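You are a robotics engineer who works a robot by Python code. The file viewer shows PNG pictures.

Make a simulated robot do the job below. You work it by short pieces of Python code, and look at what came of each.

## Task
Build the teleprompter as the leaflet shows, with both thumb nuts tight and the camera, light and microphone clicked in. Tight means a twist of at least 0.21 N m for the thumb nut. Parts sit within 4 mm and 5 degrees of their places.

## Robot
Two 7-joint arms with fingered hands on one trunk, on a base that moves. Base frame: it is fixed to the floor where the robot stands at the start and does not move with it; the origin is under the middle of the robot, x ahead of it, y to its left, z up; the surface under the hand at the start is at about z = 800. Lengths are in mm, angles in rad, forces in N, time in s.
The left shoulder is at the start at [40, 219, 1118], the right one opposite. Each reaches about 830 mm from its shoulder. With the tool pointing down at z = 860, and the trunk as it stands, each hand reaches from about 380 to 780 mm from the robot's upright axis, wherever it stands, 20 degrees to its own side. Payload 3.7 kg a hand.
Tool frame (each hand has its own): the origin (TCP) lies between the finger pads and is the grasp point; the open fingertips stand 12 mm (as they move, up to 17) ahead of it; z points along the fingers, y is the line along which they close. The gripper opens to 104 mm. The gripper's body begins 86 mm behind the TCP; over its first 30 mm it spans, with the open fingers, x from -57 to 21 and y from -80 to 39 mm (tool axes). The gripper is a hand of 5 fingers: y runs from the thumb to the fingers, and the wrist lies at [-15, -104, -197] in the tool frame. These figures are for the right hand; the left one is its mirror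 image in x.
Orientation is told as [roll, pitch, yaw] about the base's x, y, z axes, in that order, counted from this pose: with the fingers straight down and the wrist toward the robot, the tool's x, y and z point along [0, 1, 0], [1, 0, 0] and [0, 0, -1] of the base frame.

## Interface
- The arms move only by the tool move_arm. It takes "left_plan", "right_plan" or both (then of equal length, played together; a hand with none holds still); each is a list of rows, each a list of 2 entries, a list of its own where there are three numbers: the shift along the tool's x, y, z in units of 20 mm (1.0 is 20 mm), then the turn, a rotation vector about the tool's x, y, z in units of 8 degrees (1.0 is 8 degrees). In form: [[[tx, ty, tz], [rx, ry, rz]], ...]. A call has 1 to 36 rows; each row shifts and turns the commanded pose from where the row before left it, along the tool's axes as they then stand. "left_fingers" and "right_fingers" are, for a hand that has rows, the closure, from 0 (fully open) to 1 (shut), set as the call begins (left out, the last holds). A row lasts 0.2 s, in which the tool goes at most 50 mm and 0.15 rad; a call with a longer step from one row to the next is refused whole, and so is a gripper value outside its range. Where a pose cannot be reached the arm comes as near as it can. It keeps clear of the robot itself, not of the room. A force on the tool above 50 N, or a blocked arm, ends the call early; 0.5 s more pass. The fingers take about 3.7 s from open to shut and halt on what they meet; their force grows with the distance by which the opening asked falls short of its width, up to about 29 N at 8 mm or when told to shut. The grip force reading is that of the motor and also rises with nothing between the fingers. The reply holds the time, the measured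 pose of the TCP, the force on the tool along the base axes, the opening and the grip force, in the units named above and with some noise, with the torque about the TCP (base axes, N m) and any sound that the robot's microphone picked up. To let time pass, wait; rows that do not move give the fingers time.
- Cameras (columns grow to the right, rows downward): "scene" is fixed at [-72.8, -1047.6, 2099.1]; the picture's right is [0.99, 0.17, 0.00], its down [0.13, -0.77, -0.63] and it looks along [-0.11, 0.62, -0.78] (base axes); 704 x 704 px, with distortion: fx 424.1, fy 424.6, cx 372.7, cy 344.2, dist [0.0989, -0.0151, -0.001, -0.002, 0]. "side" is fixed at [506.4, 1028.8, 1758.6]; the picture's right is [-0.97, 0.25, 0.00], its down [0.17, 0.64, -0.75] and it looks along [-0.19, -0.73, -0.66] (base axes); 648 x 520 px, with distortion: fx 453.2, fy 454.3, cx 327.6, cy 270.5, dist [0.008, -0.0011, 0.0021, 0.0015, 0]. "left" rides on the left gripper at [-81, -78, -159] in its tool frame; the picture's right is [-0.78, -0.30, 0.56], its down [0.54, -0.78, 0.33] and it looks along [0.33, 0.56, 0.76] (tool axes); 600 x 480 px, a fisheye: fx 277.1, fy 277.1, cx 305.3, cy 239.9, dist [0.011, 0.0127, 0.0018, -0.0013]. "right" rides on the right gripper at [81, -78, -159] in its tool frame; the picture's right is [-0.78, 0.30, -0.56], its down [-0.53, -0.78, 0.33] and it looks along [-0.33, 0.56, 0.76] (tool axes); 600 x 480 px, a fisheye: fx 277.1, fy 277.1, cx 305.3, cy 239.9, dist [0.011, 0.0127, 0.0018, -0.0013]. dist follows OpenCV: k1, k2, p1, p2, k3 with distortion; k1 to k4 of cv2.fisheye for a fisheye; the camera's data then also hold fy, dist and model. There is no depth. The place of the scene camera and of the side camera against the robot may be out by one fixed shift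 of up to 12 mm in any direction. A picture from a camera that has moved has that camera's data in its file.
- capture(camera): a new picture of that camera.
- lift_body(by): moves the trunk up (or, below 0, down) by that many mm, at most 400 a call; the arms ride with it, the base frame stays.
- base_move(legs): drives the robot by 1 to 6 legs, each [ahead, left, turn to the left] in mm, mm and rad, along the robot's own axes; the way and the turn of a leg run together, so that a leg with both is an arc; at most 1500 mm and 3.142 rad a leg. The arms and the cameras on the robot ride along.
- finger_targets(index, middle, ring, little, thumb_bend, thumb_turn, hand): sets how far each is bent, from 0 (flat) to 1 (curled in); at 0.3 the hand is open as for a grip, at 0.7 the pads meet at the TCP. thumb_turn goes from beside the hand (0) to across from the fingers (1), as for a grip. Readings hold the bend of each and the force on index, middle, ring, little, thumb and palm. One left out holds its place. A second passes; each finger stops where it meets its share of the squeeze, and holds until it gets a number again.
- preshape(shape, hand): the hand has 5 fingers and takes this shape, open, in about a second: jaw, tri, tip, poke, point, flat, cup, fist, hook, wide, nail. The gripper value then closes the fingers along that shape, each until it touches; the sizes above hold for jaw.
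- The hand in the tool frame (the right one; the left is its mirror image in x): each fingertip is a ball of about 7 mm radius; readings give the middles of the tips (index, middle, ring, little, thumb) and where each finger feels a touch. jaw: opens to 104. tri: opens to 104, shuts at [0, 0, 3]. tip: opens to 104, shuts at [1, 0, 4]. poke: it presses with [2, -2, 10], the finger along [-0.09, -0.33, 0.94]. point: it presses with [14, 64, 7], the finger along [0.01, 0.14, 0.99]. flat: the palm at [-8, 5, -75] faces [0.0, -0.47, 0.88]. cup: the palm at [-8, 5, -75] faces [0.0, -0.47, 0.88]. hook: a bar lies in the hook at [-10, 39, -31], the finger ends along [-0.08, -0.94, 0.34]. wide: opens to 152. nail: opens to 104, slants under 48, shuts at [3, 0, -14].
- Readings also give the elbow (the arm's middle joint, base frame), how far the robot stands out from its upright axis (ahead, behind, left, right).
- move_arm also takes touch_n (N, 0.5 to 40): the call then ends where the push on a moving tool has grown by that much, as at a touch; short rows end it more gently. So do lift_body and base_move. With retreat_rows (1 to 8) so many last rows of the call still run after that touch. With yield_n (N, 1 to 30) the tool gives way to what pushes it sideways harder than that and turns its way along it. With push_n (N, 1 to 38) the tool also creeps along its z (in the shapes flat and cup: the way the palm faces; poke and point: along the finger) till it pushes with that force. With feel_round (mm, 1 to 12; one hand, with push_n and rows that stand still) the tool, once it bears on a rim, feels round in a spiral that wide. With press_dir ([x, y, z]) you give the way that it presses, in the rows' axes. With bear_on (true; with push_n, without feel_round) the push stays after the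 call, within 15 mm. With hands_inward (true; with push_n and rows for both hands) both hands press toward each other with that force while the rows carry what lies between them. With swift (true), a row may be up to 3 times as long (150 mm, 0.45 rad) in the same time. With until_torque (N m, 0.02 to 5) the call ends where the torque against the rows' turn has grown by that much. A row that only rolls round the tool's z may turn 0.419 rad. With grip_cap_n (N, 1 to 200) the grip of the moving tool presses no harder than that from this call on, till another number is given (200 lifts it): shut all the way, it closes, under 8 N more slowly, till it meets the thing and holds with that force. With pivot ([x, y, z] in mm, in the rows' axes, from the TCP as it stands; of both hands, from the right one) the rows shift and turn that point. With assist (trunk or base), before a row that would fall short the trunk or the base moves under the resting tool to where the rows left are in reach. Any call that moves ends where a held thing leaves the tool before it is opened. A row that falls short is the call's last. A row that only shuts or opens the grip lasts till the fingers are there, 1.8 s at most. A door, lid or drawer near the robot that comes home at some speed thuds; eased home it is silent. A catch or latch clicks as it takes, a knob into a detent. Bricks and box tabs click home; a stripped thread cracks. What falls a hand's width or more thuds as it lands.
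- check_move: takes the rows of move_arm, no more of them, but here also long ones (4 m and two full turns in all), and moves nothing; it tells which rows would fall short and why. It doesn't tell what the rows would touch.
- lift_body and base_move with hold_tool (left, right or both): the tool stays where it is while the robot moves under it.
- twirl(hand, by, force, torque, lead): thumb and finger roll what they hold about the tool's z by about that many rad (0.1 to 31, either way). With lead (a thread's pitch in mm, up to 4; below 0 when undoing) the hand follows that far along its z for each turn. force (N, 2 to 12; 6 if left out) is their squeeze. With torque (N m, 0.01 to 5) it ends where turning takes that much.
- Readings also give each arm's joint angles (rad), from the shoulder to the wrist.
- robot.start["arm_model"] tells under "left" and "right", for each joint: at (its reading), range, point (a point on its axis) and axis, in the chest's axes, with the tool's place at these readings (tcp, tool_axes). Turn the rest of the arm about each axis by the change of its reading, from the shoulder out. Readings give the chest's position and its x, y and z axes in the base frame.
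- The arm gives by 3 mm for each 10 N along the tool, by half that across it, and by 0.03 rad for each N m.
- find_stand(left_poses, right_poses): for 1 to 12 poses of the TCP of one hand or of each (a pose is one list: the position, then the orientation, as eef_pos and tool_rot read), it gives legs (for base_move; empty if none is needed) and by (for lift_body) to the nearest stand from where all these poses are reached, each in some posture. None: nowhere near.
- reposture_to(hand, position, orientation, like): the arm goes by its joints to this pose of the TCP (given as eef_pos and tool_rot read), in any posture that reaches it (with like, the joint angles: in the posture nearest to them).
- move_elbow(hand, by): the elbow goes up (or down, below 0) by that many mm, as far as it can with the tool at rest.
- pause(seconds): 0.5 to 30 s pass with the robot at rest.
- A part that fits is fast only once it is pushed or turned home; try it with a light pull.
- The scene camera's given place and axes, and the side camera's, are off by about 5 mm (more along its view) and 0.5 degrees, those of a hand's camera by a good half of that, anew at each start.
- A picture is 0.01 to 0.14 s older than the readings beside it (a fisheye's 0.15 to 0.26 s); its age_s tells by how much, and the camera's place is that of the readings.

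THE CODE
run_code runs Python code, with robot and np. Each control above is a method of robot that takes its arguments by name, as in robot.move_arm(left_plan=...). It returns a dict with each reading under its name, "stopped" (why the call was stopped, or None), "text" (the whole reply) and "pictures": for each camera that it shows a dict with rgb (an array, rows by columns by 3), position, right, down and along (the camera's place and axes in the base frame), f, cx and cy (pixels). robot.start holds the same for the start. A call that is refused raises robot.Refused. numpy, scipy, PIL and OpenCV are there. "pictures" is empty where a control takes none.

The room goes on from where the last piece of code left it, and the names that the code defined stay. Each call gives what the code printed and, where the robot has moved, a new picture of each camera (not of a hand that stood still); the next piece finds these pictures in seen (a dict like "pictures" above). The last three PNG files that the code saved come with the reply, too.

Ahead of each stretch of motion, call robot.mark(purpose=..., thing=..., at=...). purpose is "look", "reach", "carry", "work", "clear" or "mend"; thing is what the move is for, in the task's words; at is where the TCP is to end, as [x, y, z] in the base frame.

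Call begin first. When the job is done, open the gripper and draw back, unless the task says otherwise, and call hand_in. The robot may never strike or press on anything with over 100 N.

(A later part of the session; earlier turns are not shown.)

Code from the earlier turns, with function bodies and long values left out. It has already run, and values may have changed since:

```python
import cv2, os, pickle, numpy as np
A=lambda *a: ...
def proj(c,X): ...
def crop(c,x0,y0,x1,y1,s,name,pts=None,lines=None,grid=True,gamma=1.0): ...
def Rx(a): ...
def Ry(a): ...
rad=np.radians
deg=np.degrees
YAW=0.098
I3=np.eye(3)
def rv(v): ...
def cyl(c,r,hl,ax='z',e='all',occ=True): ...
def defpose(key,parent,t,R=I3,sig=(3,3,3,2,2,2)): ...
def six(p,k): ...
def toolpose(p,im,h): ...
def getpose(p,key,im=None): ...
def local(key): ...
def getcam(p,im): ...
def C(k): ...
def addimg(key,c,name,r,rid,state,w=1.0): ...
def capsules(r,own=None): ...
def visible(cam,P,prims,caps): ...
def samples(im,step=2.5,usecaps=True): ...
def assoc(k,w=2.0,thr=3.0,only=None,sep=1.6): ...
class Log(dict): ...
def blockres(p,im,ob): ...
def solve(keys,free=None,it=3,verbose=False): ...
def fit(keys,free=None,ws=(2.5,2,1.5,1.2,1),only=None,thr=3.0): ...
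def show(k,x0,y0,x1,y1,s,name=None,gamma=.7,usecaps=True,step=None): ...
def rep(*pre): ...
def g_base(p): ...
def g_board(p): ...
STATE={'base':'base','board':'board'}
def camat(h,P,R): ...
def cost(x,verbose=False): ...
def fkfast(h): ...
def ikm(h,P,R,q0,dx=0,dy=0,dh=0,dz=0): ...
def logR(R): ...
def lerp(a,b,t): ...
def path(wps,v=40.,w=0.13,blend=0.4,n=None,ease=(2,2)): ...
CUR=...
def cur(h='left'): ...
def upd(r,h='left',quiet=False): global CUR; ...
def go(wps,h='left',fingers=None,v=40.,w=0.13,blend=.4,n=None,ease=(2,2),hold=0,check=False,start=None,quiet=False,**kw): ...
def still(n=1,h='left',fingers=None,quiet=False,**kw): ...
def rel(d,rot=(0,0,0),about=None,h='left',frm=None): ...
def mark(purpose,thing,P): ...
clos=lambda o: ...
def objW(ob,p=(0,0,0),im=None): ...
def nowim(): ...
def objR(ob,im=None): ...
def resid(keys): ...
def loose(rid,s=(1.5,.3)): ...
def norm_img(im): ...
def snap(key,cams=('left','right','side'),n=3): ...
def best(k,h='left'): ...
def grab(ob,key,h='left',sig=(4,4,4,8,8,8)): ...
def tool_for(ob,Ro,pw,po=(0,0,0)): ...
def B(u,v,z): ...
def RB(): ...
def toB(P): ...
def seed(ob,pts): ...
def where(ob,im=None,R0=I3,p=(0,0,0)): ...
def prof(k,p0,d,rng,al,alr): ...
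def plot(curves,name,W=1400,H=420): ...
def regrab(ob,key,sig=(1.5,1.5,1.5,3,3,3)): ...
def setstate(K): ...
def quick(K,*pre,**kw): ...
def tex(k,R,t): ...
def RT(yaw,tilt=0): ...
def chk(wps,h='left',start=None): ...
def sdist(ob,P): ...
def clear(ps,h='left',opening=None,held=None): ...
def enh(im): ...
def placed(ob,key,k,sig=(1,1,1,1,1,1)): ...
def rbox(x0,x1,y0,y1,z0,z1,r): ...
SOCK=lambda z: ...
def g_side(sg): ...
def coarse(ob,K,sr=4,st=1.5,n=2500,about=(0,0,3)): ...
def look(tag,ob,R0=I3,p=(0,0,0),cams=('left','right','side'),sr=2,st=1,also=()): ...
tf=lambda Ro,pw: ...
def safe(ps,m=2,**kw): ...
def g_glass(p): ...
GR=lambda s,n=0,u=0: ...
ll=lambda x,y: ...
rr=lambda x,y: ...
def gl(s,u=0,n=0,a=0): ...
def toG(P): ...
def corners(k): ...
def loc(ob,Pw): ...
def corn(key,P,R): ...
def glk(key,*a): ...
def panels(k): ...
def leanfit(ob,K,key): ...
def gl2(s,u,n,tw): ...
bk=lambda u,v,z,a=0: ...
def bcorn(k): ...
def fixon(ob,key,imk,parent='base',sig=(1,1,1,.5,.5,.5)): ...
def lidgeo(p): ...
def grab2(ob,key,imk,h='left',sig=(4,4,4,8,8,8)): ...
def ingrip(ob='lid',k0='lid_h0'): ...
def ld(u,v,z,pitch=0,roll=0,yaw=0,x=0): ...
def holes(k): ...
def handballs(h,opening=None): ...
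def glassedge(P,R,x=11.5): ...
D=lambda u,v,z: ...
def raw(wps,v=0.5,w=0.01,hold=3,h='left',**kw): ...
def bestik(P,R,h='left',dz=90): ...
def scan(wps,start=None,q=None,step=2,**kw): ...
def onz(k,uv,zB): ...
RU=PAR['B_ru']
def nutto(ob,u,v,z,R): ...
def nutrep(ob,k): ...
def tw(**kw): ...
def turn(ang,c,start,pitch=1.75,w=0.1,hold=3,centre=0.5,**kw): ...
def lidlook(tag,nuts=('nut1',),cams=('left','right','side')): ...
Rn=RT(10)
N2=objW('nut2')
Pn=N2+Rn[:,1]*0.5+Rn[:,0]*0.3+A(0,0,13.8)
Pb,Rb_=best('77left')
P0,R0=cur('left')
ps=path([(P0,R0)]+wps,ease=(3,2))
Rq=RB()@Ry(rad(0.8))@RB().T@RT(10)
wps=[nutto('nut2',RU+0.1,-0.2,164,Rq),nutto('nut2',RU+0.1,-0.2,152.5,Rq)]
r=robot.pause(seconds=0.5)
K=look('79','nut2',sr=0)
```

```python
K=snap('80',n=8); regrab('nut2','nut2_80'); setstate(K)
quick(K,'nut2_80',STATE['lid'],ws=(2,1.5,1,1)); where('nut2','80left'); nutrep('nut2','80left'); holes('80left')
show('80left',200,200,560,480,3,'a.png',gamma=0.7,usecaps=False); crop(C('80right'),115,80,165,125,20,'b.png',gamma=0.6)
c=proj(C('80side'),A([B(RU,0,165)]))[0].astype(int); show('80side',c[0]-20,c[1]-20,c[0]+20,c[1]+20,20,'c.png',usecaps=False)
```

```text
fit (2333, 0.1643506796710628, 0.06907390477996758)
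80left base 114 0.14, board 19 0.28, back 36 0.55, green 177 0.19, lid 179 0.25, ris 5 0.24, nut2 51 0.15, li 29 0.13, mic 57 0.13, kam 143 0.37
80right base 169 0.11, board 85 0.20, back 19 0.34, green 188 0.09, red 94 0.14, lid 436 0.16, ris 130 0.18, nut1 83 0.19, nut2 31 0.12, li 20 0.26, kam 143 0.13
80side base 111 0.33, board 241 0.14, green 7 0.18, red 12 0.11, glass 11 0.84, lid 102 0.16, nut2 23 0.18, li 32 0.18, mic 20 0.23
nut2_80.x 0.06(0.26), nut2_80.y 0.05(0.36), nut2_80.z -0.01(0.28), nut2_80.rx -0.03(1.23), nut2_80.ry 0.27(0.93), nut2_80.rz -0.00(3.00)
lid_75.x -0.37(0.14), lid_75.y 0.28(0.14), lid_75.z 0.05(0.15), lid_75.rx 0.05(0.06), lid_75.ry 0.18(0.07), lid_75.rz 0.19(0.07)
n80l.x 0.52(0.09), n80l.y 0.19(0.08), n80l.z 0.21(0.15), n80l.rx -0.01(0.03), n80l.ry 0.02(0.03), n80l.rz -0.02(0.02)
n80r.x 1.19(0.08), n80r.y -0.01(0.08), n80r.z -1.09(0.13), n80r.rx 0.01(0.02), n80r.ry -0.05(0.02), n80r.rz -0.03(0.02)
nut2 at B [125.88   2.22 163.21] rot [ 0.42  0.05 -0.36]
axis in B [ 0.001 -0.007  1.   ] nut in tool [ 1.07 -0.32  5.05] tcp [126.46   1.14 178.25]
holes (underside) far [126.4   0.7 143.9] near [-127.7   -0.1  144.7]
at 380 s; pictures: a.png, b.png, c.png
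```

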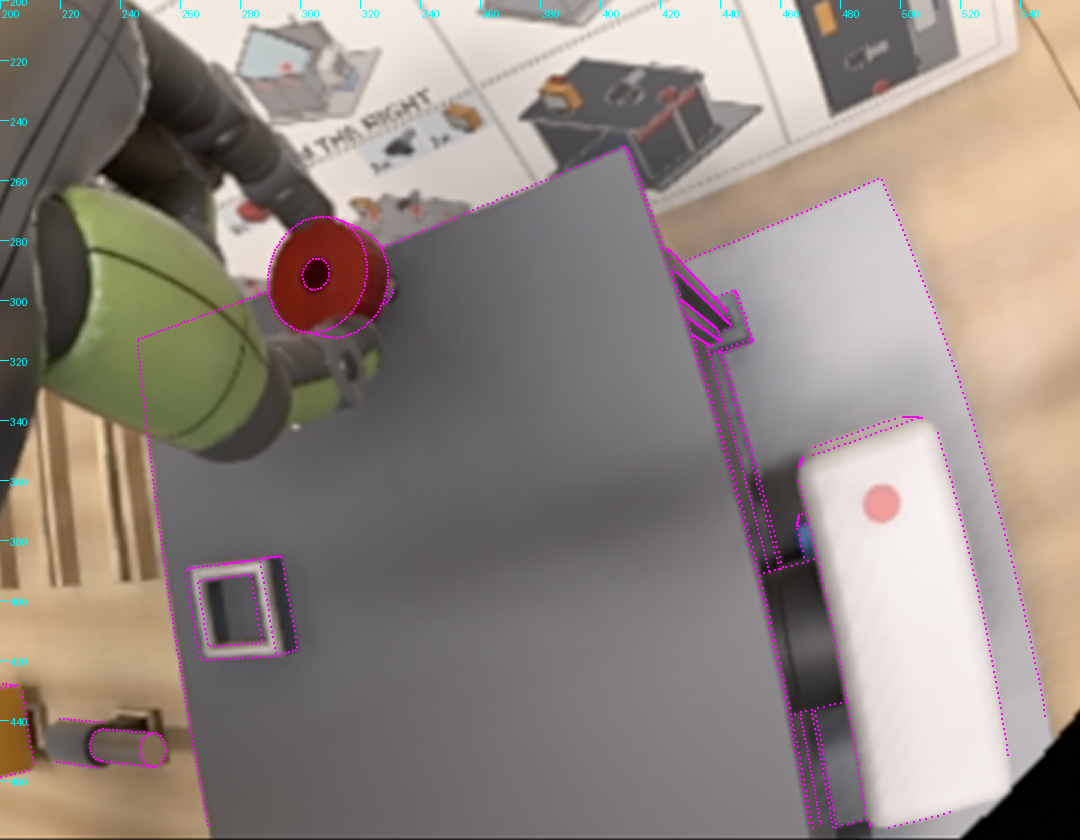

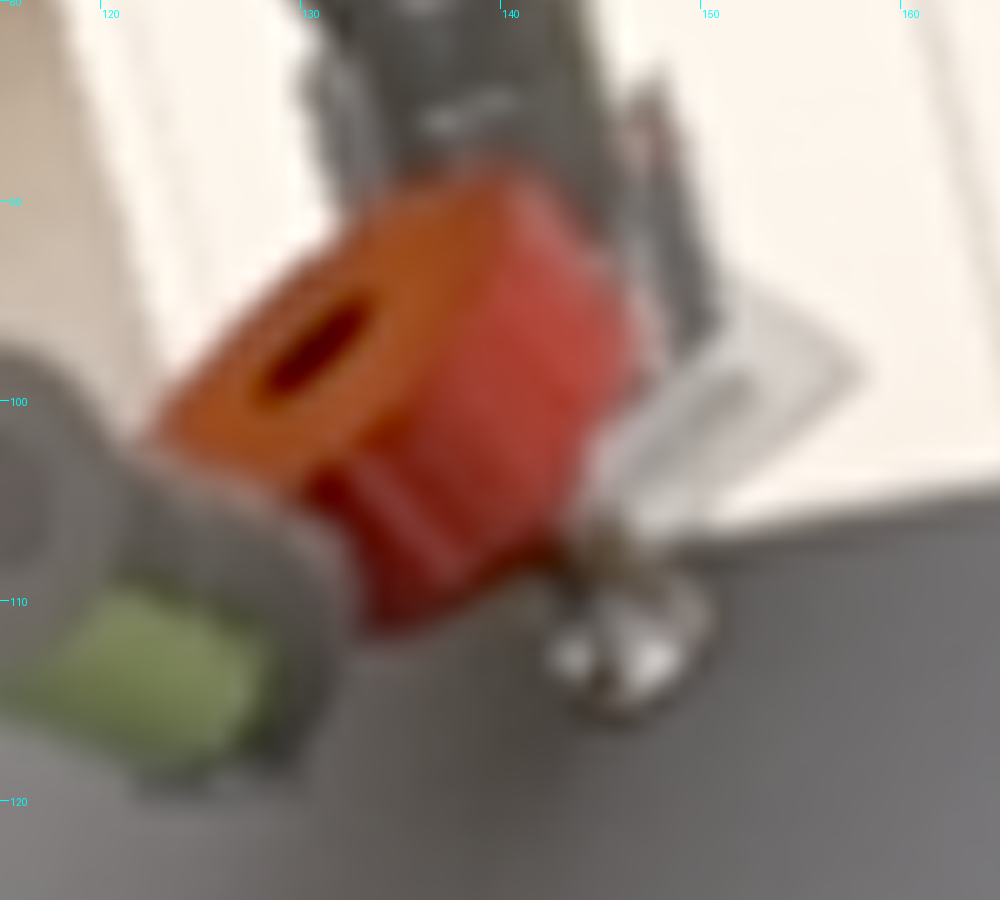

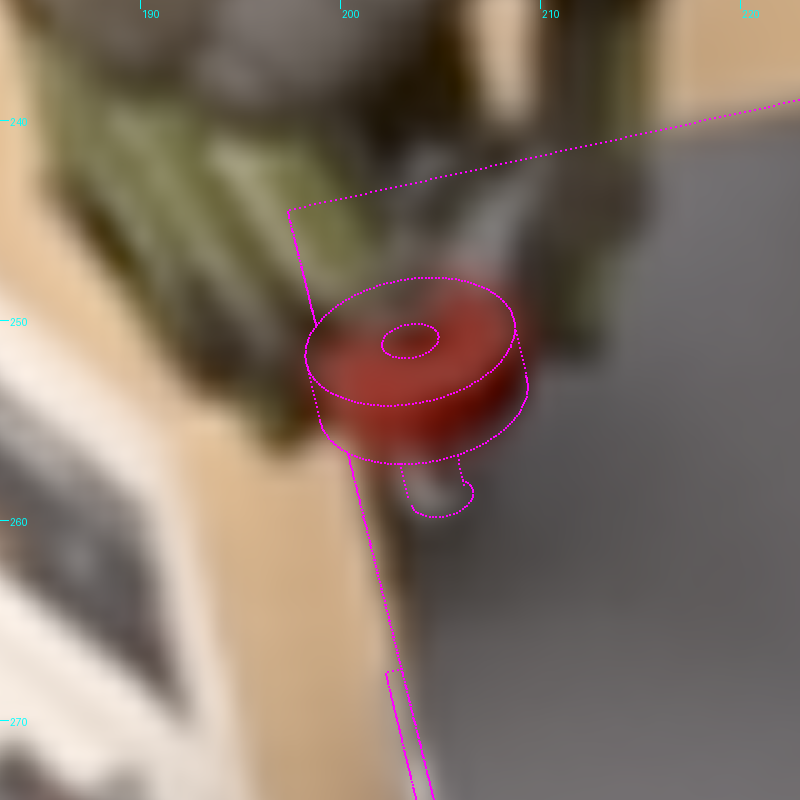

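```python
P0,R0=cur('left')
r=raw([(P0+D(1.2,-2.1,0),R0)],v=0.7,hold=5,push_n=1.5)
K=look('81','nut2',sr=0); nutrep('nut2','81left')
show('81left',250,220,390,350,7,'a.png',gamma=0.7,usecaps=False); show('81right',100,65,180,135,12,'b.png',gamma=0.7,usecaps=False)
```

```text
left t 381.9 W [130.1  -3.5 984.5] rot [0.006, 0.013, 0.266] F [ 0.3 -0.4  0.1] T [ 0.01 -0.   -0.01] open 19.8 grip 8.4 ff [8.1, 0.1, 0.0, 0.1, 8.0, 0.1] 
   q [1.604, 0.213, -1.698, 1.389, 0.988, -1.403, 1.525] chest [2.9, -1.6, 1209.1] stop None
    ['left_mean force: [0.17, -0.07, 0.05]', 'left_touch: [[0.2, 12.9, 4.1], -, -, -, [1.2, -14.1, 3.4]]', 'right_mean force: [0.08, -0.18, -0.23]', "left joints allow a turn about the tool's z of: [2.094, -1.222]"]
fit (2100, 0.16253774068551266, 0.152334150762918)
fit (2197, 0.16420140389778307, 0.05575300812767415)
81left base 109 0.13, board 17 0.34, back 33 0.61, green 182 0.10, lid 157 0.25, ris 6 0.24, nut2 46 0.15, li 29 0.13, mic 55 0.15, kam 143 0.29
81right base 161 0.12, board 85 0.22, back 18 0.38, green 190 0.09, red 93 0.16, lid 442 0.18, ris 128 0.24, nut1 83 0.18, nut2 33 0.21, li 20 0.21, kam 143 0.15
81side base 112 0.36, board 242 0.14, green 7 0.16, red 12 0.11, glass 10 0.84, lid 103 0.15, nut2 24 0.14, li 32 0.16, mic 20 0.25
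nut2_81.x -0.91(0.26), nut2_81.y -0.21(0.38), nut2_81.z 0.39(0.27), nut2_81.rx -0.19(1.23), nut2_81.ry -0.10(0.91), nut2_81.rz 0.00(3.00)
n81l.x -0.76(0.07), n81l.y 0.76(0.07), n81l.z 1.07(0.12), n81l.rx 0.00(0.03), n81l.ry 0.07(0.03), n81l.rz -0.03(0.02)
n81r.x 1.15(0.07), n81r.y 0.06(0.07), n81r.z -1.04(0.10), n81r.rx 0.02(0.02), n81r.ry -0.06(0.02), n81r.rz -0.04(0.02)
nut2 at B [127.32  -0.65 159.58] rot [ 0.38 -0.12 -0.33]
axis in B [-0.002 -0.007  1.   ] nut in tool [ 0.17 -0.56  5.45] tcp [127.96  -0.81 175.02]
at 382 s; pictures: scene, left, side, a.png, b.png
```

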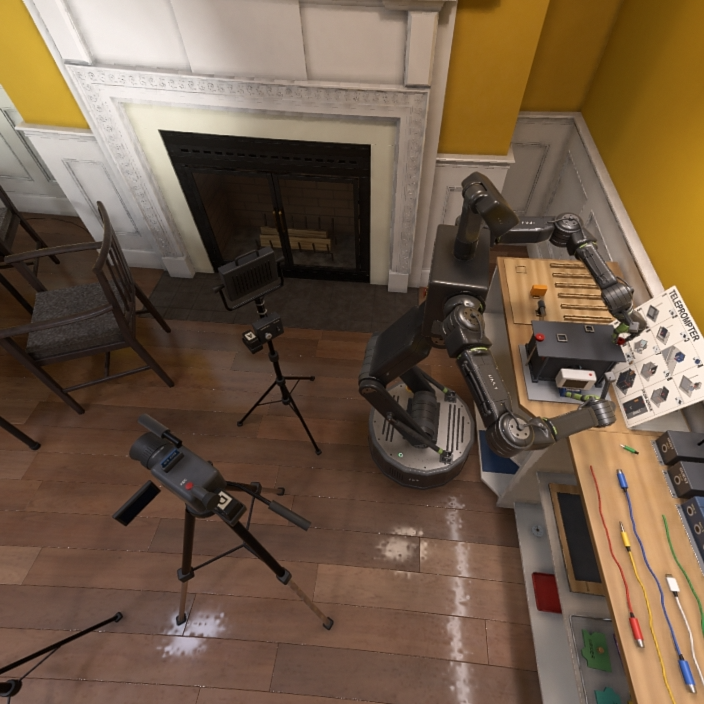

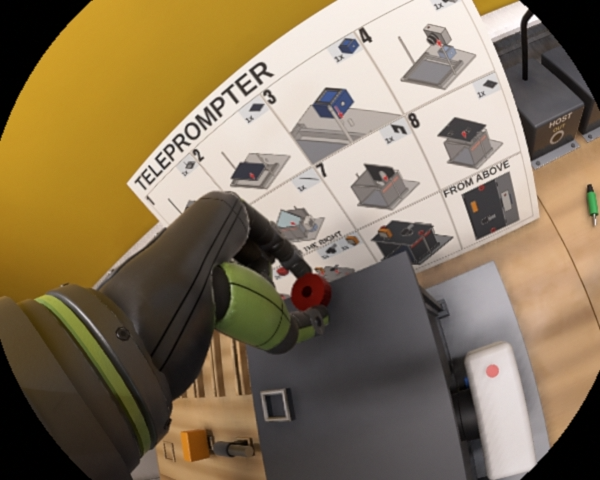

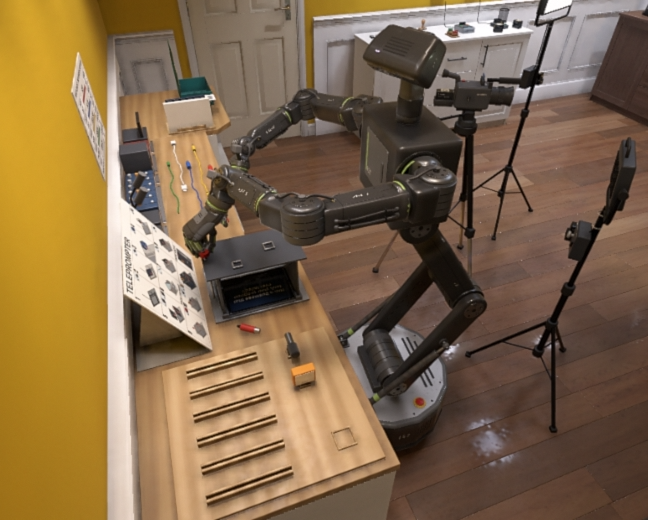

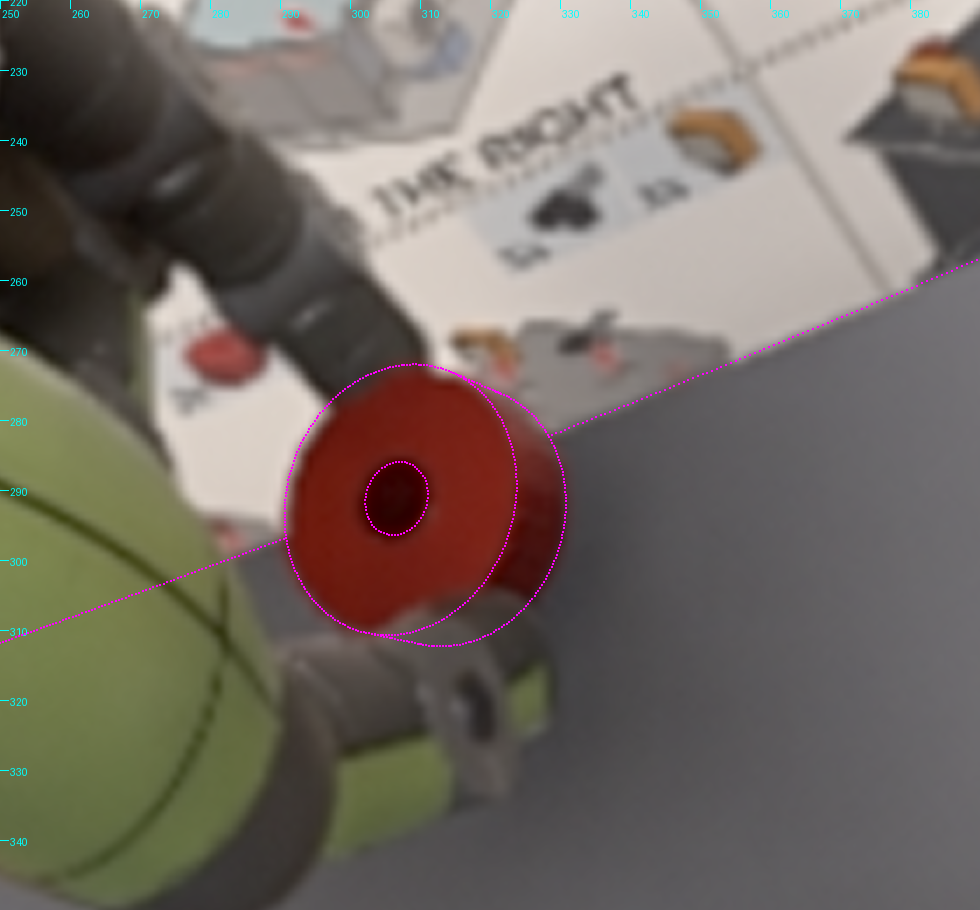

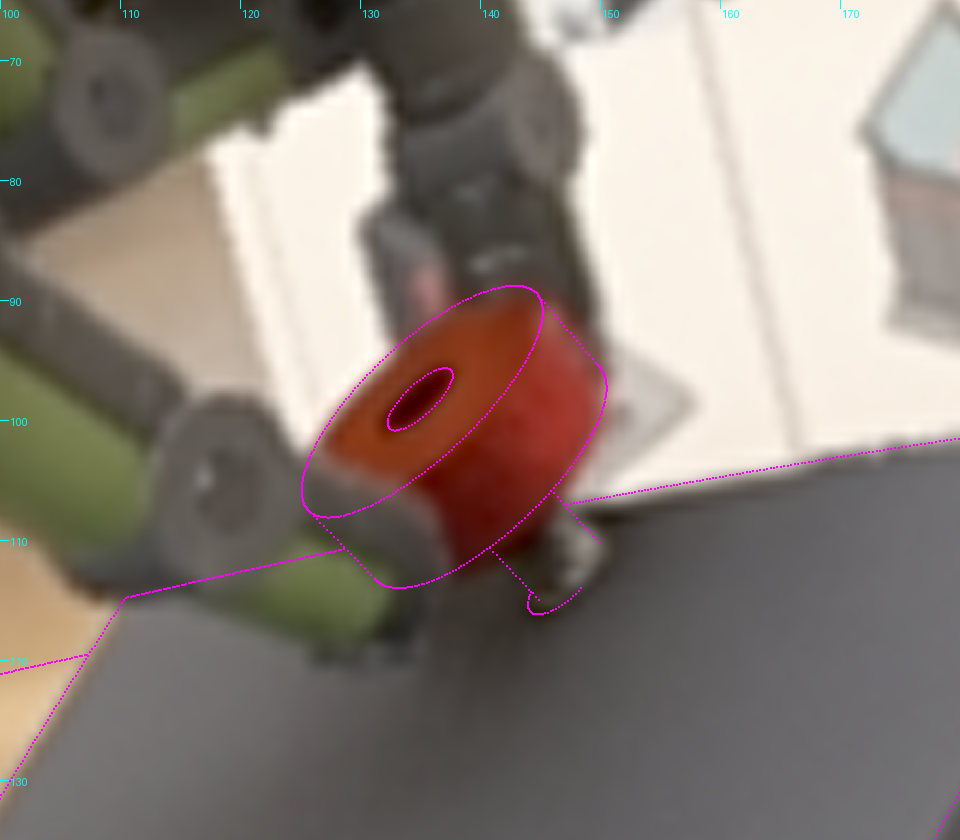

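```python
P0,R0=cur('left')
r=raw([(P0+D(-0.3,0.4,-7),R0)],v=1.2,hold=0,touch_n=3)
r=robot.pause(seconds=0.5); upd(r,'left')
K=look('82','nut2',sr=0); nutrep('nut2','82left')
```

```text
left t 384.0 W [130.3  -1.9 980.7] rot [0.006, 0.013, 0.266] F [ 1.2 -0.6  2.1] T [-0.03 -0.04 -0.06] open 19.4 grip 8.2 ff [8.2, 0.1, 0.0, 0.0, 8.0, 0.0] 
   q [1.595, 0.215, -1.7, 1.389, 0.979, -1.398, 1.529] chest [2.7, -1.7, 1209.1] stop stopped in row 7 (left hand): the force on the tool changed by as much as was asked; the commanded pose now lies on the row's line, as far along as the tool got
    ['left_touch: [[-0.2, 12.0, 3.8], -, -, -, [0.7, -13.8, 3.0]]', "left joints allow a turn about the tool's z of: [2.094, -1.222]", "stopped in row 7 (left hand): the force on the tool changed by as much as was asked; the commanded pose now lies on the row's line, as far along as the tool got"]
left t 384.5 W [130.3  -1.9 980.7] rot [0.006, 0.013, 0.266] F [-0.2  0.1  2. ] T [ 0.01 -0.02  0.  ] open 19.4 grip 8.1 ff [8.3, 0.0, 0.0, 0.0, 7.9, 0.0] 
   q [1.595, 0.215, -1.7, 1.389, 0.979, -1.398, 1.529] chest [2.7, -1.7, 1209.1] stop None
    ['left_mean force: [0.87, -0.23, 1.25]', 'left_touch: [[0.2, 13.3, 4.1], -, -, -, [0.4, -13.6, 3.1]]', 'right_mean force: [0.33, 0.28, 0.28]']
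fit (2101, 0.15052021245412972, 0.18166216280974434)
fit (2203, 0.15166511364580004, 0.20687257394232414)
82left base 112 0.12, board 15 0.21, back 34 0.57, green 192 0.14, lid 156 0.16, ris 16 0.26, nut2 47 0.20, li 29 0.14, mic 54 0.15, kam 140 0.28
82right base 159 0.12, board 85 0.20, back 18 0.30, green 190 0.10, red 94 0.15, lid 435 0.18, ris 129 0.17, nut1 82 0.17, nut2 33 0.19, li 20 0.24, kam 143 0.14
82side base 111 0.36, board 241 0.14, green 7 0.16, red 12 0.13, glass 10 0.83, lid 98 0.16, nut2 20 0.16, li 32 0.17, mic 20 0.25
nut2_82.x 0.19(0.26), nut2_82.y -0.06(0.38), nut2_82.z -0.70(0.26), nut2_82.rx -1.27(1.26), nut2_82.ry -0.04(0.90), nut2_82.rz 0.00(3.00)
n82l.x -0.13(0.06), n82l.y 0.03(0.07), n82l.z 0.51(0.12), n82l.rx -0.04(0.02), n82l.ry 0.00(0.03), n82l.rz 0.02(0.02)
n82r.x 1.19(0.07), n82r.y -0.03(0.07), n82r.z -1.13(0.10), n82r.rx -0.00(0.02), n82r.ry -0.05(0.02), n82r.rz -0.03(0.02)
nut2 at B [127.47  -0.28 154.97] rot [ 0.57 -1.43 -0.39]
axis in B [-0.025 -0.01   1.   ] nut in tool [ 0.38 -0.84  4.76] tcp [128.18  -0.62 169.71]
at 384 s; pictures: scene, left, side
```

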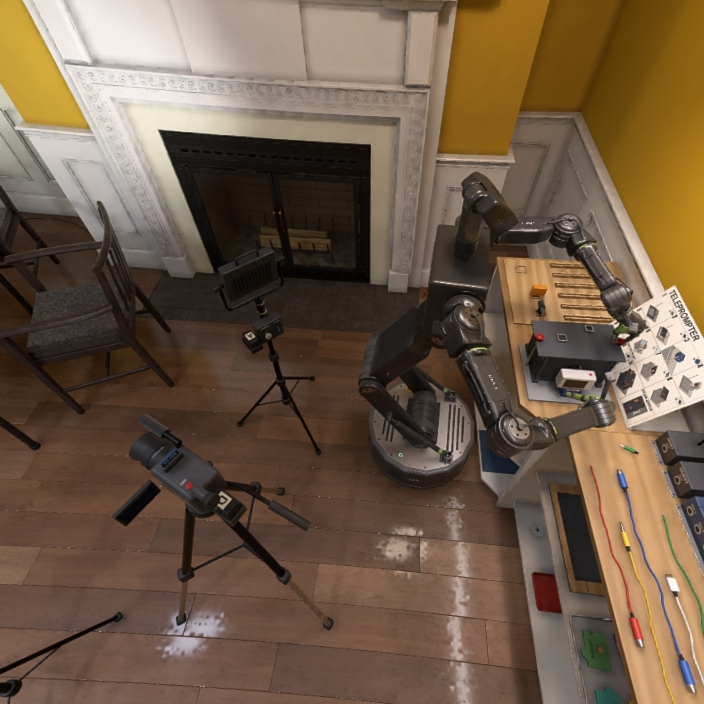

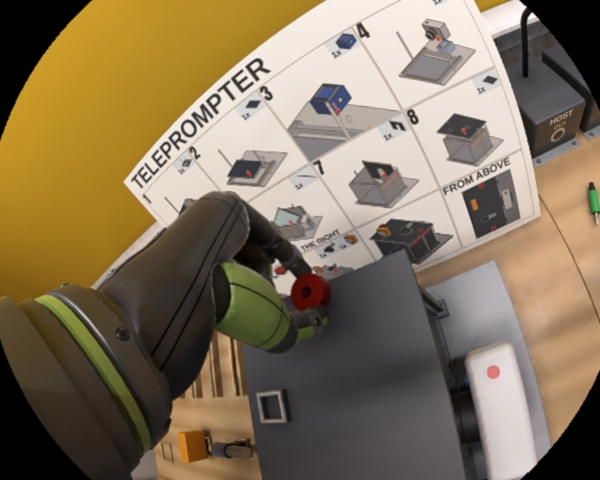

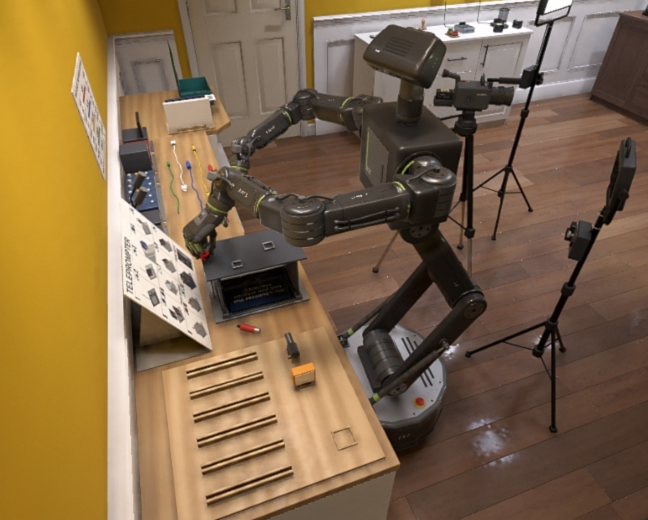

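```python
mark('work','second thumb nut',B(RU,0,164.5))
r=tw(by=19.5,lead=1.7)
defpose('nut23','base',A(RU,0,150.5),I3,(.3,.3,2,.3,.3,.01)); STATE['nut2']='nut23'
K=lidlook('83',nuts=('nut1','nut2'))
show('83left',250,220,390,350,7,'a.png',gamma=0.7,usecaps=False); show('83right',0,70,300,400,3,'b.png',gamma=0.55)
```

```text
left t 443.8 W [128.5  -1.1 977.7] rot [0.006, 0.015, 0.266] F [-0.2  0.1 -0.2] T [0. 0. 0.] open 26.3 grip 0.0 ff [0.0, 0.0, 0.0, 0.1, 0.0, 0.0] 
   q [1.588, 0.216, -1.702, 1.393, 0.972, -1.396, 1.532] chest [2.8, -1.7, 1209.1] stop None
    ['fingers rolled: 19.164', 'strokes: 30']
['fingers rolled: 19.164', 'strokes: 30']
fit (894, 0.14914686967558383, 0.09620588750415264)
fit (2331, 0.1720899383037466, 0.04544795603417808)
83left base 112 0.17, board 14 0.31, back 34 0.58, green 197 0.19, lid 161 0.18, ris 12 0.19, nut2 78 0.18, li 29 0.13, mic 54 0.19, kam 138 0.41
83right base 160 0.11, board 87 0.22, back 18 0.31, green 190 0.08, red 95 0.15, lid 423 0.17, ris 130 0.13, nut1 83 0.20, nut2 49 0.20, li 20 0.18, kam 143 0.12
lid at B [ -0.54   0.33 144.25] rot [0.05 0.22 0.17]
holes (underside) far [126.5   0.7 143.8] near [-127.6   -0.   144.7]
nut1 [-126.53   -0.36  150.46]
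nut2 [127.1   -0.18 149.73]
tcp [127.52   0.46 165.71]
at 444 s; pictures: scene, left, side, a.png, b.png
```

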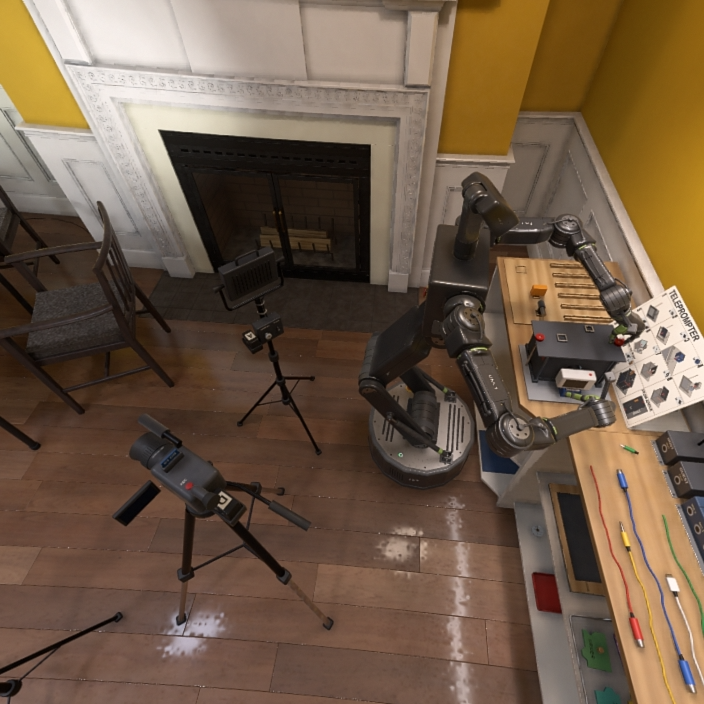

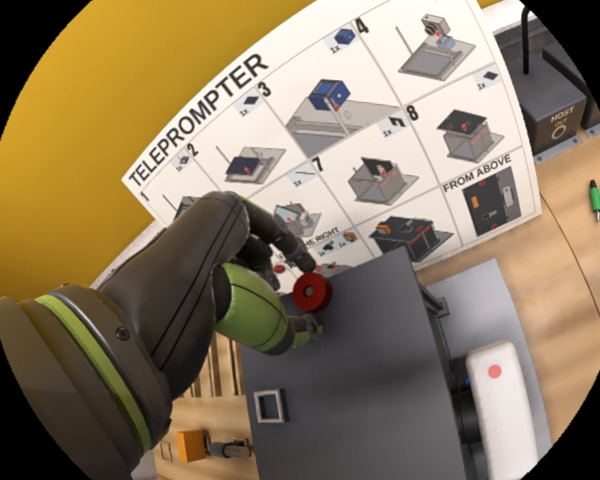

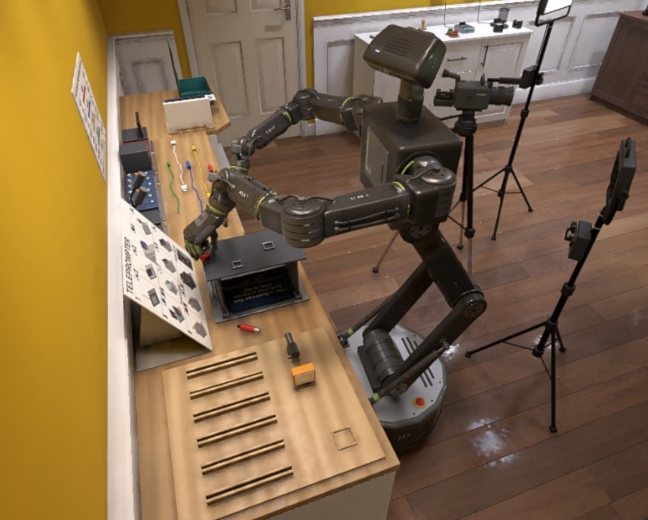

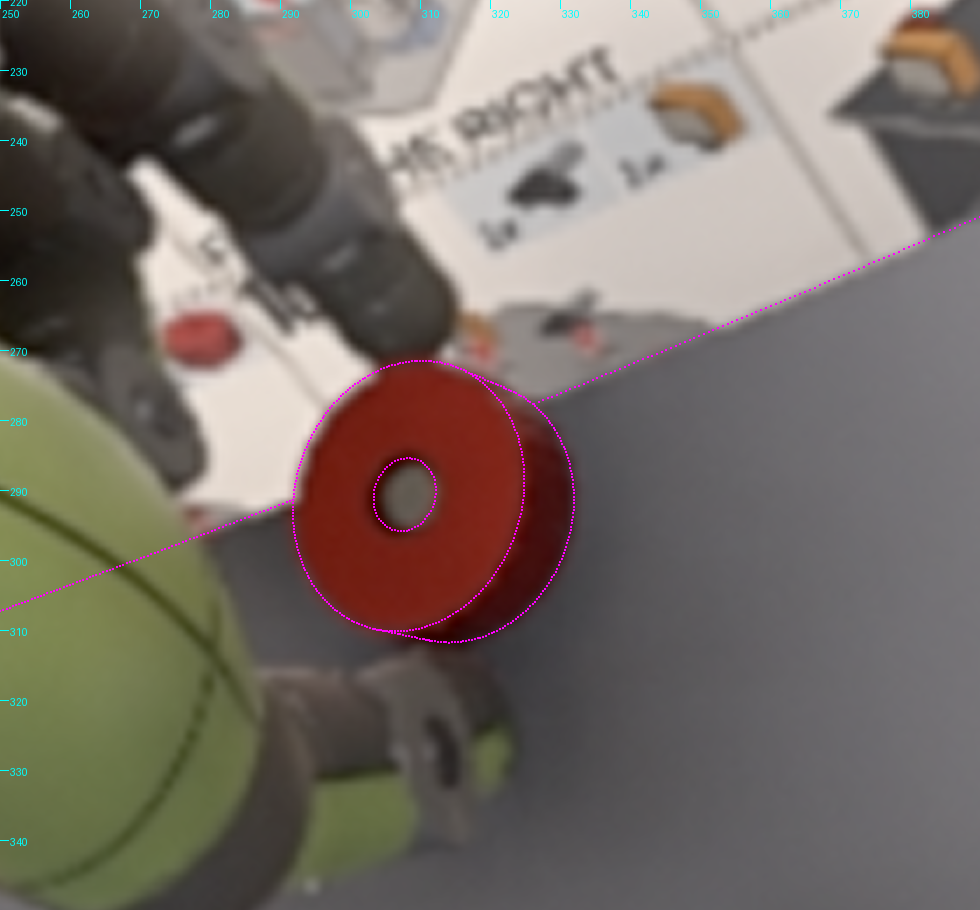

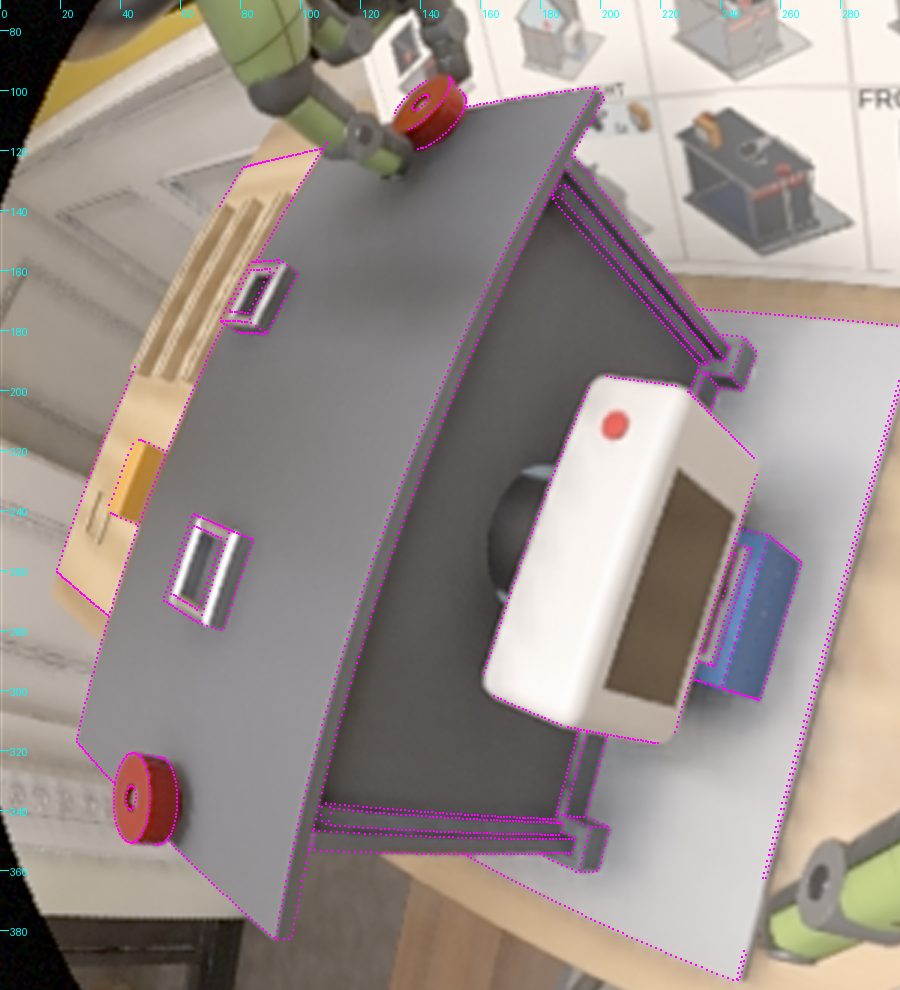

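```python
mark('reach','second thumb nut',B(RU,0,163.8))
P0,R0=cur('left')
r=go([(P0+D(0,0,16),R0)],v=6,ease=(2,1),fingers=clos(45),grip_cap_n=200,quiet=True)
r=robot.preshape(shape='tri',hand='left'); upd(r,'left'); print(CUR['left_fingertips'])
K=snap('84'); quick(K,'zz',ws=(2.5,1.5,1)); print(toB(best('84left')[0]))
```

```text
left t 446.2 W [129.   -2.5 992.8] rot [0.006, 0.015, 0.266] F [-0.3  0.5  0.3] T [0.   0.01 0.  ] open 101.1 grip 0.1 ff [0.0, 0.1, 0.0, 0.0, 0.1, 0.1] 
   q [1.611, 0.218, -1.681, 1.396, 0.991, -1.419, 1.517] chest [2.9, -1.7, 1209.1] stop None
    []
[[-8.5, 58.0, 2.9], [9.1, 54.0, 5.1], [24.5, -7.0, -55.6], [35.7, -9.3, -61.9], [0.2, -59.1, 1.6]]
fit (2253, 0.16973425705413173, 0.06679941369530491)
84left base 115 0.15, board 21 0.17, back 35 0.65, green 176 0.19, lid 165 0.21, ris 6 0.09, nut2 111 0.18, li 29 0.13, mic 57 0.14, kam 141 0.25
84right base 158 0.13, board 66 0.20, back 18 0.38, green 189 0.09, red 94 0.16, lid 432 0.18, ris 128 0.23, nut1 83 0.19, nut2 66 0.13, li 20 0.17, kam 143 0.15
84side base 111 0.33, board 241 0.14, green 8 0.16, red 12 0.10, glass 11 0.79, lid 99 0.18, nut2 31 0.16, li 32 0.16, mic 20 0.24

n84l.x -0.60(0.06), n84l.y -0.04(0.07), n84l.z -0.47(0.11), n84l.rx -0.02(0.02), n84l.ry 0.04(0.03), n84l.rz -0.05(0.02)
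n84r.x 1.20(0.07), n84r.y -0.05(0.07), n84r.z -1.09(0.10), n84r.rx -0.02(0.02), n84r.ry -0.04(0.02), n84r.rz -0.02(0.02)
[127.193  -0.442 181.84 ]
at 446 s; pictures: scene, left, side
```

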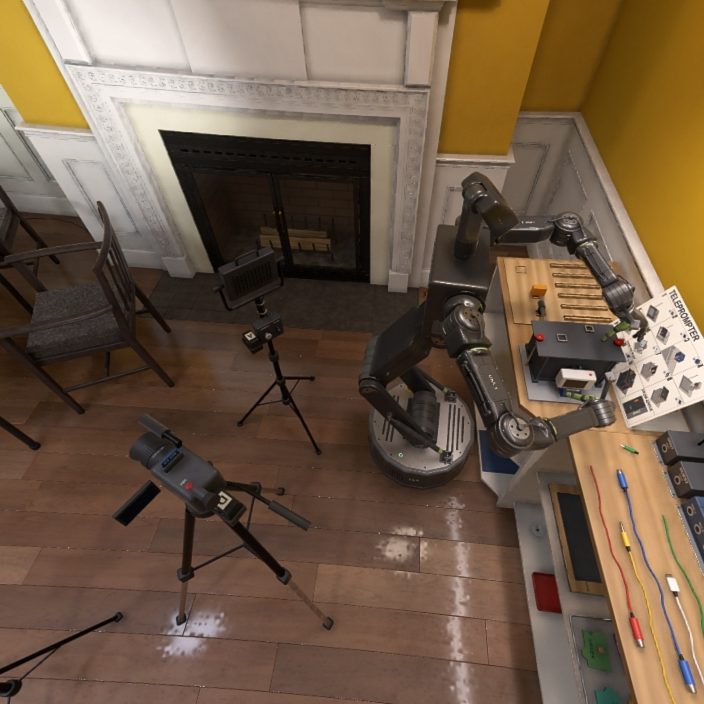

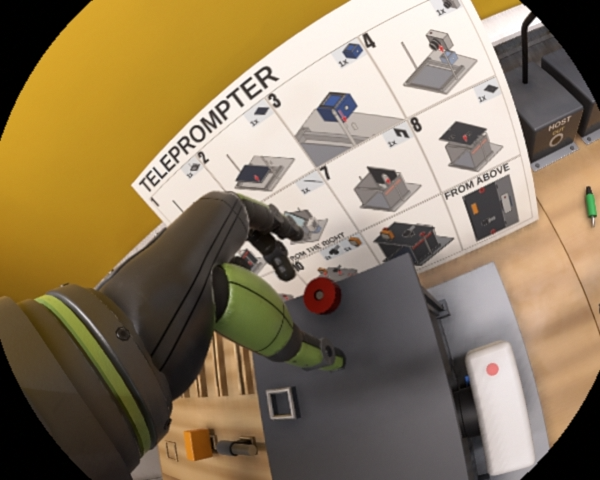

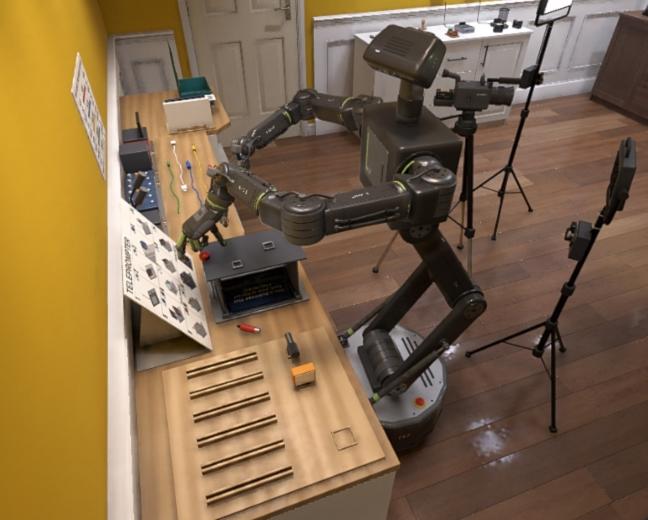

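```python
Rq=RT(35); w=(B(RU,-0.1,164.8)-Rq[:,1]*0.3,Rq)
r=go([w],v=2.2,w=0.06,ease=(1,2),start=best('84left'),fingers=clos(36),hold=2); print(CUR['left_fingertips'])
K=snap('85'); quick(K,'zz',ws=(2.5,1.5,1)); Pb,Rb_=best('85left'); print(toB(Pb),'nut in tool',Rb_.T@(objW('nut2',(0,0,10))-Pb))
```

```text
left t 448.8 W [129.4  -1.2 976.7] rot [-0.001, 0.0, 0.707] F [ 0.3 -0.1  0.1] T [ 0.01 -0.04  0.02] open 35.8 grip 0.0 ff [0.1, 0.1, 0.0, 0.1, 0.1, 0.0] 
   q [1.573, 0.066, -1.691, 1.208, 0.991, -1.642, 1.859] chest [2.9, -2.0, 1208.6] stop None
    ['left_mean force: [-0.04, 0.06, 0.18]', 'right_mean force: [0.25, -0.21, 0.02]', "left joints allow a turn about the tool's z of: [2.618, -0.698]"]
[[-9.7, 24.6, 4.0], [8.6, 25.0, 4.5], [24.5, -7.0, -55.6], [35.7, -9.3, -61.9], [0.7, -26.2, 3.0]]
fit (2195, 0.19013263062618527, 0.04293031722698753)
85left base 157 0.22, board 20 0.09, back 26 0.34, green 104 0.16, lid 253 0.29, ris 36 0.34, nut2 66 0.55, mic 31 0.13, kam 111 0.28
85right base 160 0.11, board 85 0.19, back 19 0.34, green 193 0.09, red 94 0.14, lid 433 0.18, ris 129 0.23, nut1 83 0.17, nut2 32 0.29, li 20 0.27, kam 143 0.17
85side base 112 0.36, board 235 0.12, green 7 0.16, red 12 0.12, glass 12 0.81, lid 90 0.17, nut2 22 0.30, li 31 0.12, mic 19 0.32

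n85l.x -0.64(0.06), n85l.y -0.61(0.08), n85l.z -0.21(0.12), n85l.rx 0.07(0.03), n85l.ry -0.07(0.03), n85l.rz 0.07(0.02)
n85r.x 1.17(0.07), n85r.y -0.10(0.07), n85r.z -1.13(0.10), n85r.rx 0.00(0.02), n85r.ry -0.04(0.02), n85r.rz -0.03(0.02)
[127.192  -0.378 165.028] nut in tool [0.218 0.025 5.298]
at 449 s; pictures: scene, left, side
```

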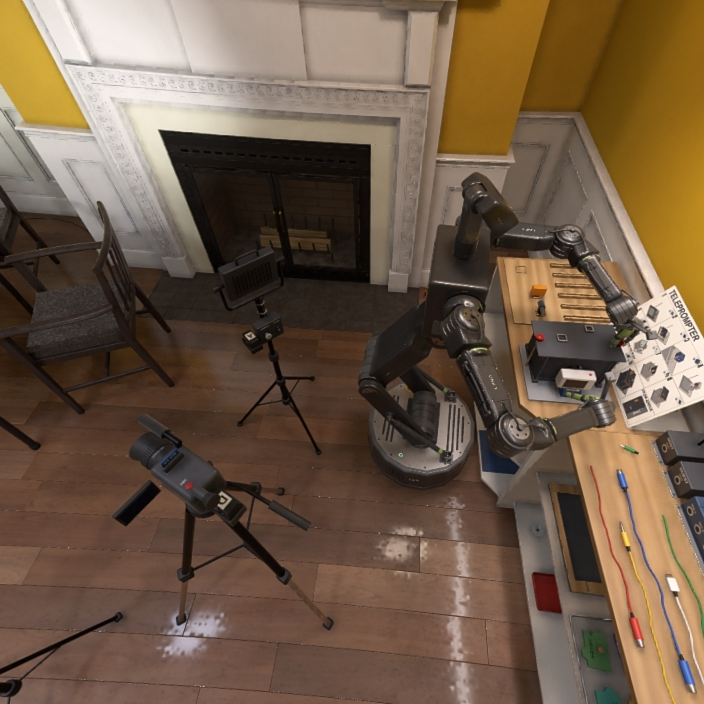

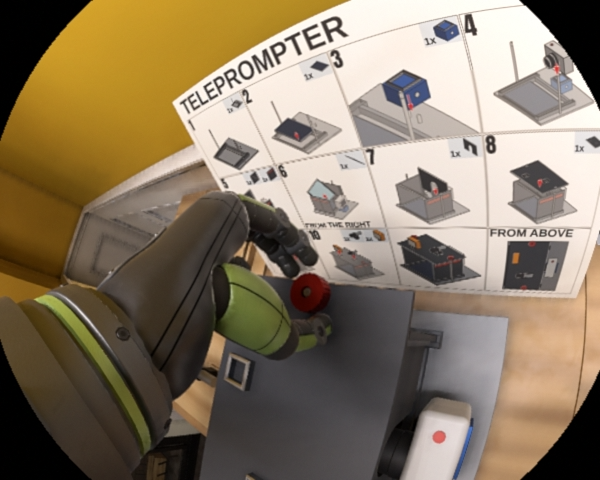

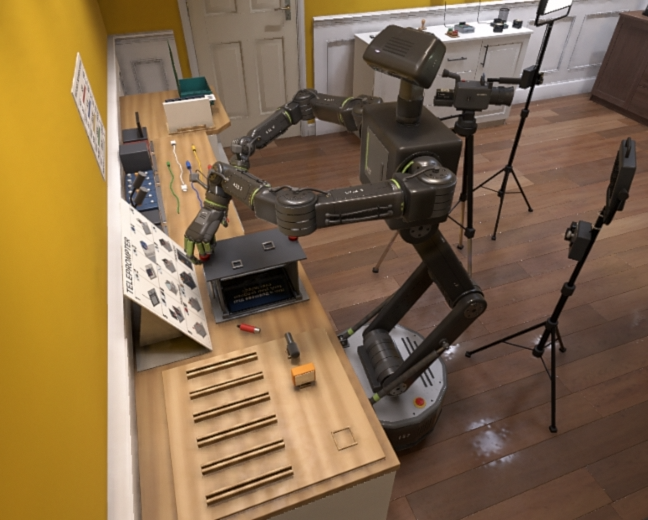

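```python
mark('work','second thumb nut',B(RU,0,164.8))
r=still(1,fingers=1.0); print(CUR['left_fingertips'])
def twist(ang,step=0.05,**kw):
    n=int(round(abs(ang)/step)); rows=[[[0,0,1.6*ang/n/2/np.pi/20],[0,0,float(deg(ang/n))/8]] for i in range(n)]
    r=robot.move_arm(left_plan=rows,**kw); upd(r,'left'); print(CUR['left_fingertips'],'yaw',round(float(deg(CUR['left_tool_rot'][2]-YAW)),1)); return r
r=twist(1.5,until_torque=0.28)
r=robot.pause(seconds=0.5); upd(r,'left')
K=lidlook('86',nuts=('nut1','nut2'))
show('86left',250,220,390,350,7,'a.png',gamma=0.7,usecaps=False)
```

```text
left t 450.3 W [129.7  -1.7 974.7] rot [0.0, -0.001, 0.704] F [ 0.8 -1.4 -0.2] T [ 0.02 -0.04  0.03] open 15.8 grip 22.3 ff [13.8, 13.5, 0.0, 0.0, 25.4, 0.0] 
   q [1.571, 0.065, -1.691, 1.208, 0.991, -1.641, 1.861] chest [4.2, -2.5, 1208.5] stop None
    ['left_mean force: [0.32, -0.26, -0.03]', 'left_touch: [[-7.6, 12.6, 4.3], [8.3, 12.2, 3.8], -, -, [0.9, -14.0, 3.0]]', 'right_mean force: [0.0, -0.02, 0.0]', "left joints allow a turn about the tool's z of: [2.618, -0.698]"]
[[-9.7, 14.6, 4.4], [10.1, 14.8, 3.4], [25.4, -8.3, -61.2], [36.1, -8.0, -66.2], [-0.9, -18.1, 2.9]]
left t 457.2 W [128.5  -2.1 975.7] rot [-0.005, -0.002, -0.017] F [-0.3 -0.8 -0.7] T [-0.01  0.01  0.3 ] open 14.3 grip 29.0 ff [16.4, 22.4, 0.0, 0.0, 28.3, 0.0] 
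   q [1.581, 0.307, -1.703, 1.473, 0.965, -1.21, 1.306] chest [2.7, -1.9, 1210.5] stop stopped in row 16 (left hand): the torque grew by the amount asked; the commanded pose is now the measured one
    ['left_touch: [[-6.3, 11.1, 3.6], [7.2, 12.1, 3.5], -, -, [1.4, -12.5, 3.0]]', "left joints allow a turn about the tool's z of: [1.745, -1.571]", 'stopped in row 16 (left hand): the torque grew by the amount asked; the commanded pose is now the measured one']
[[-9.8, 13.4, 4.4], [8.6, 14.2, 2.4], [25.7, -4.4, -65.8], [37.7, -5.4, -71.0], [1.1, -18.3, 3.3]] yaw -6.6
left t 457.7 W [128.6  -0.7 975.1] rot [-0.002, -0.003, -0.016] F [-0.9  2.3  1.2] T [0.03 0.01 0.32] open 13.3 grip 28.8 ff [12.2, 19.1, 0.1, 0.0, 28.4, 0.0] 
   q [1.581, 0.307, -1.703, 1.471, 0.965, -1.213, 1.306] chest [4.2, -0.6, 1211.1] stop None
    ['left_mean force: [-0.77, 1.29, 0.28]', 'left_touch: [[-11.9, 8.2, 3.2], [6.1, 12.3, 3.4], -, -, [0.5, -13.3, 3.1]]', 'right_mean force: [0.12, -0.28, 0.15]']
fit (810, 0.17341872377977632, 0.013855653393238567)
fit (2105, 0.18214604742568916, 0.06745147078241433)
86left base 117 0.18, board 10 0.47, lid 323 0.25, ris 11 0.21, nut2 41 0.18, kam 141 0.40
86right base 158 0.14, board 85 0.24, back 18 0.36, green 189 0.09, red 94 0.18, lid 424 0.18, ris 127 0.17, nut1 82 0.18, nut2 26 0.43, li 20 0.10, kam 143 0.14
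lid at B [ -0.53   0.47 144.12] rot [-0.03  0.12  0.06]
holes (underside) far [126.5   0.6 143.8] near [-127.6    0.3  144.4]
nut1 [-126.5    -0.4   150.38]
nut2 [126.98  -0.07 149.52]
tcp [127.26   0.51 164.05]
at 458 s; pictures: scene, left, side, a.png
```

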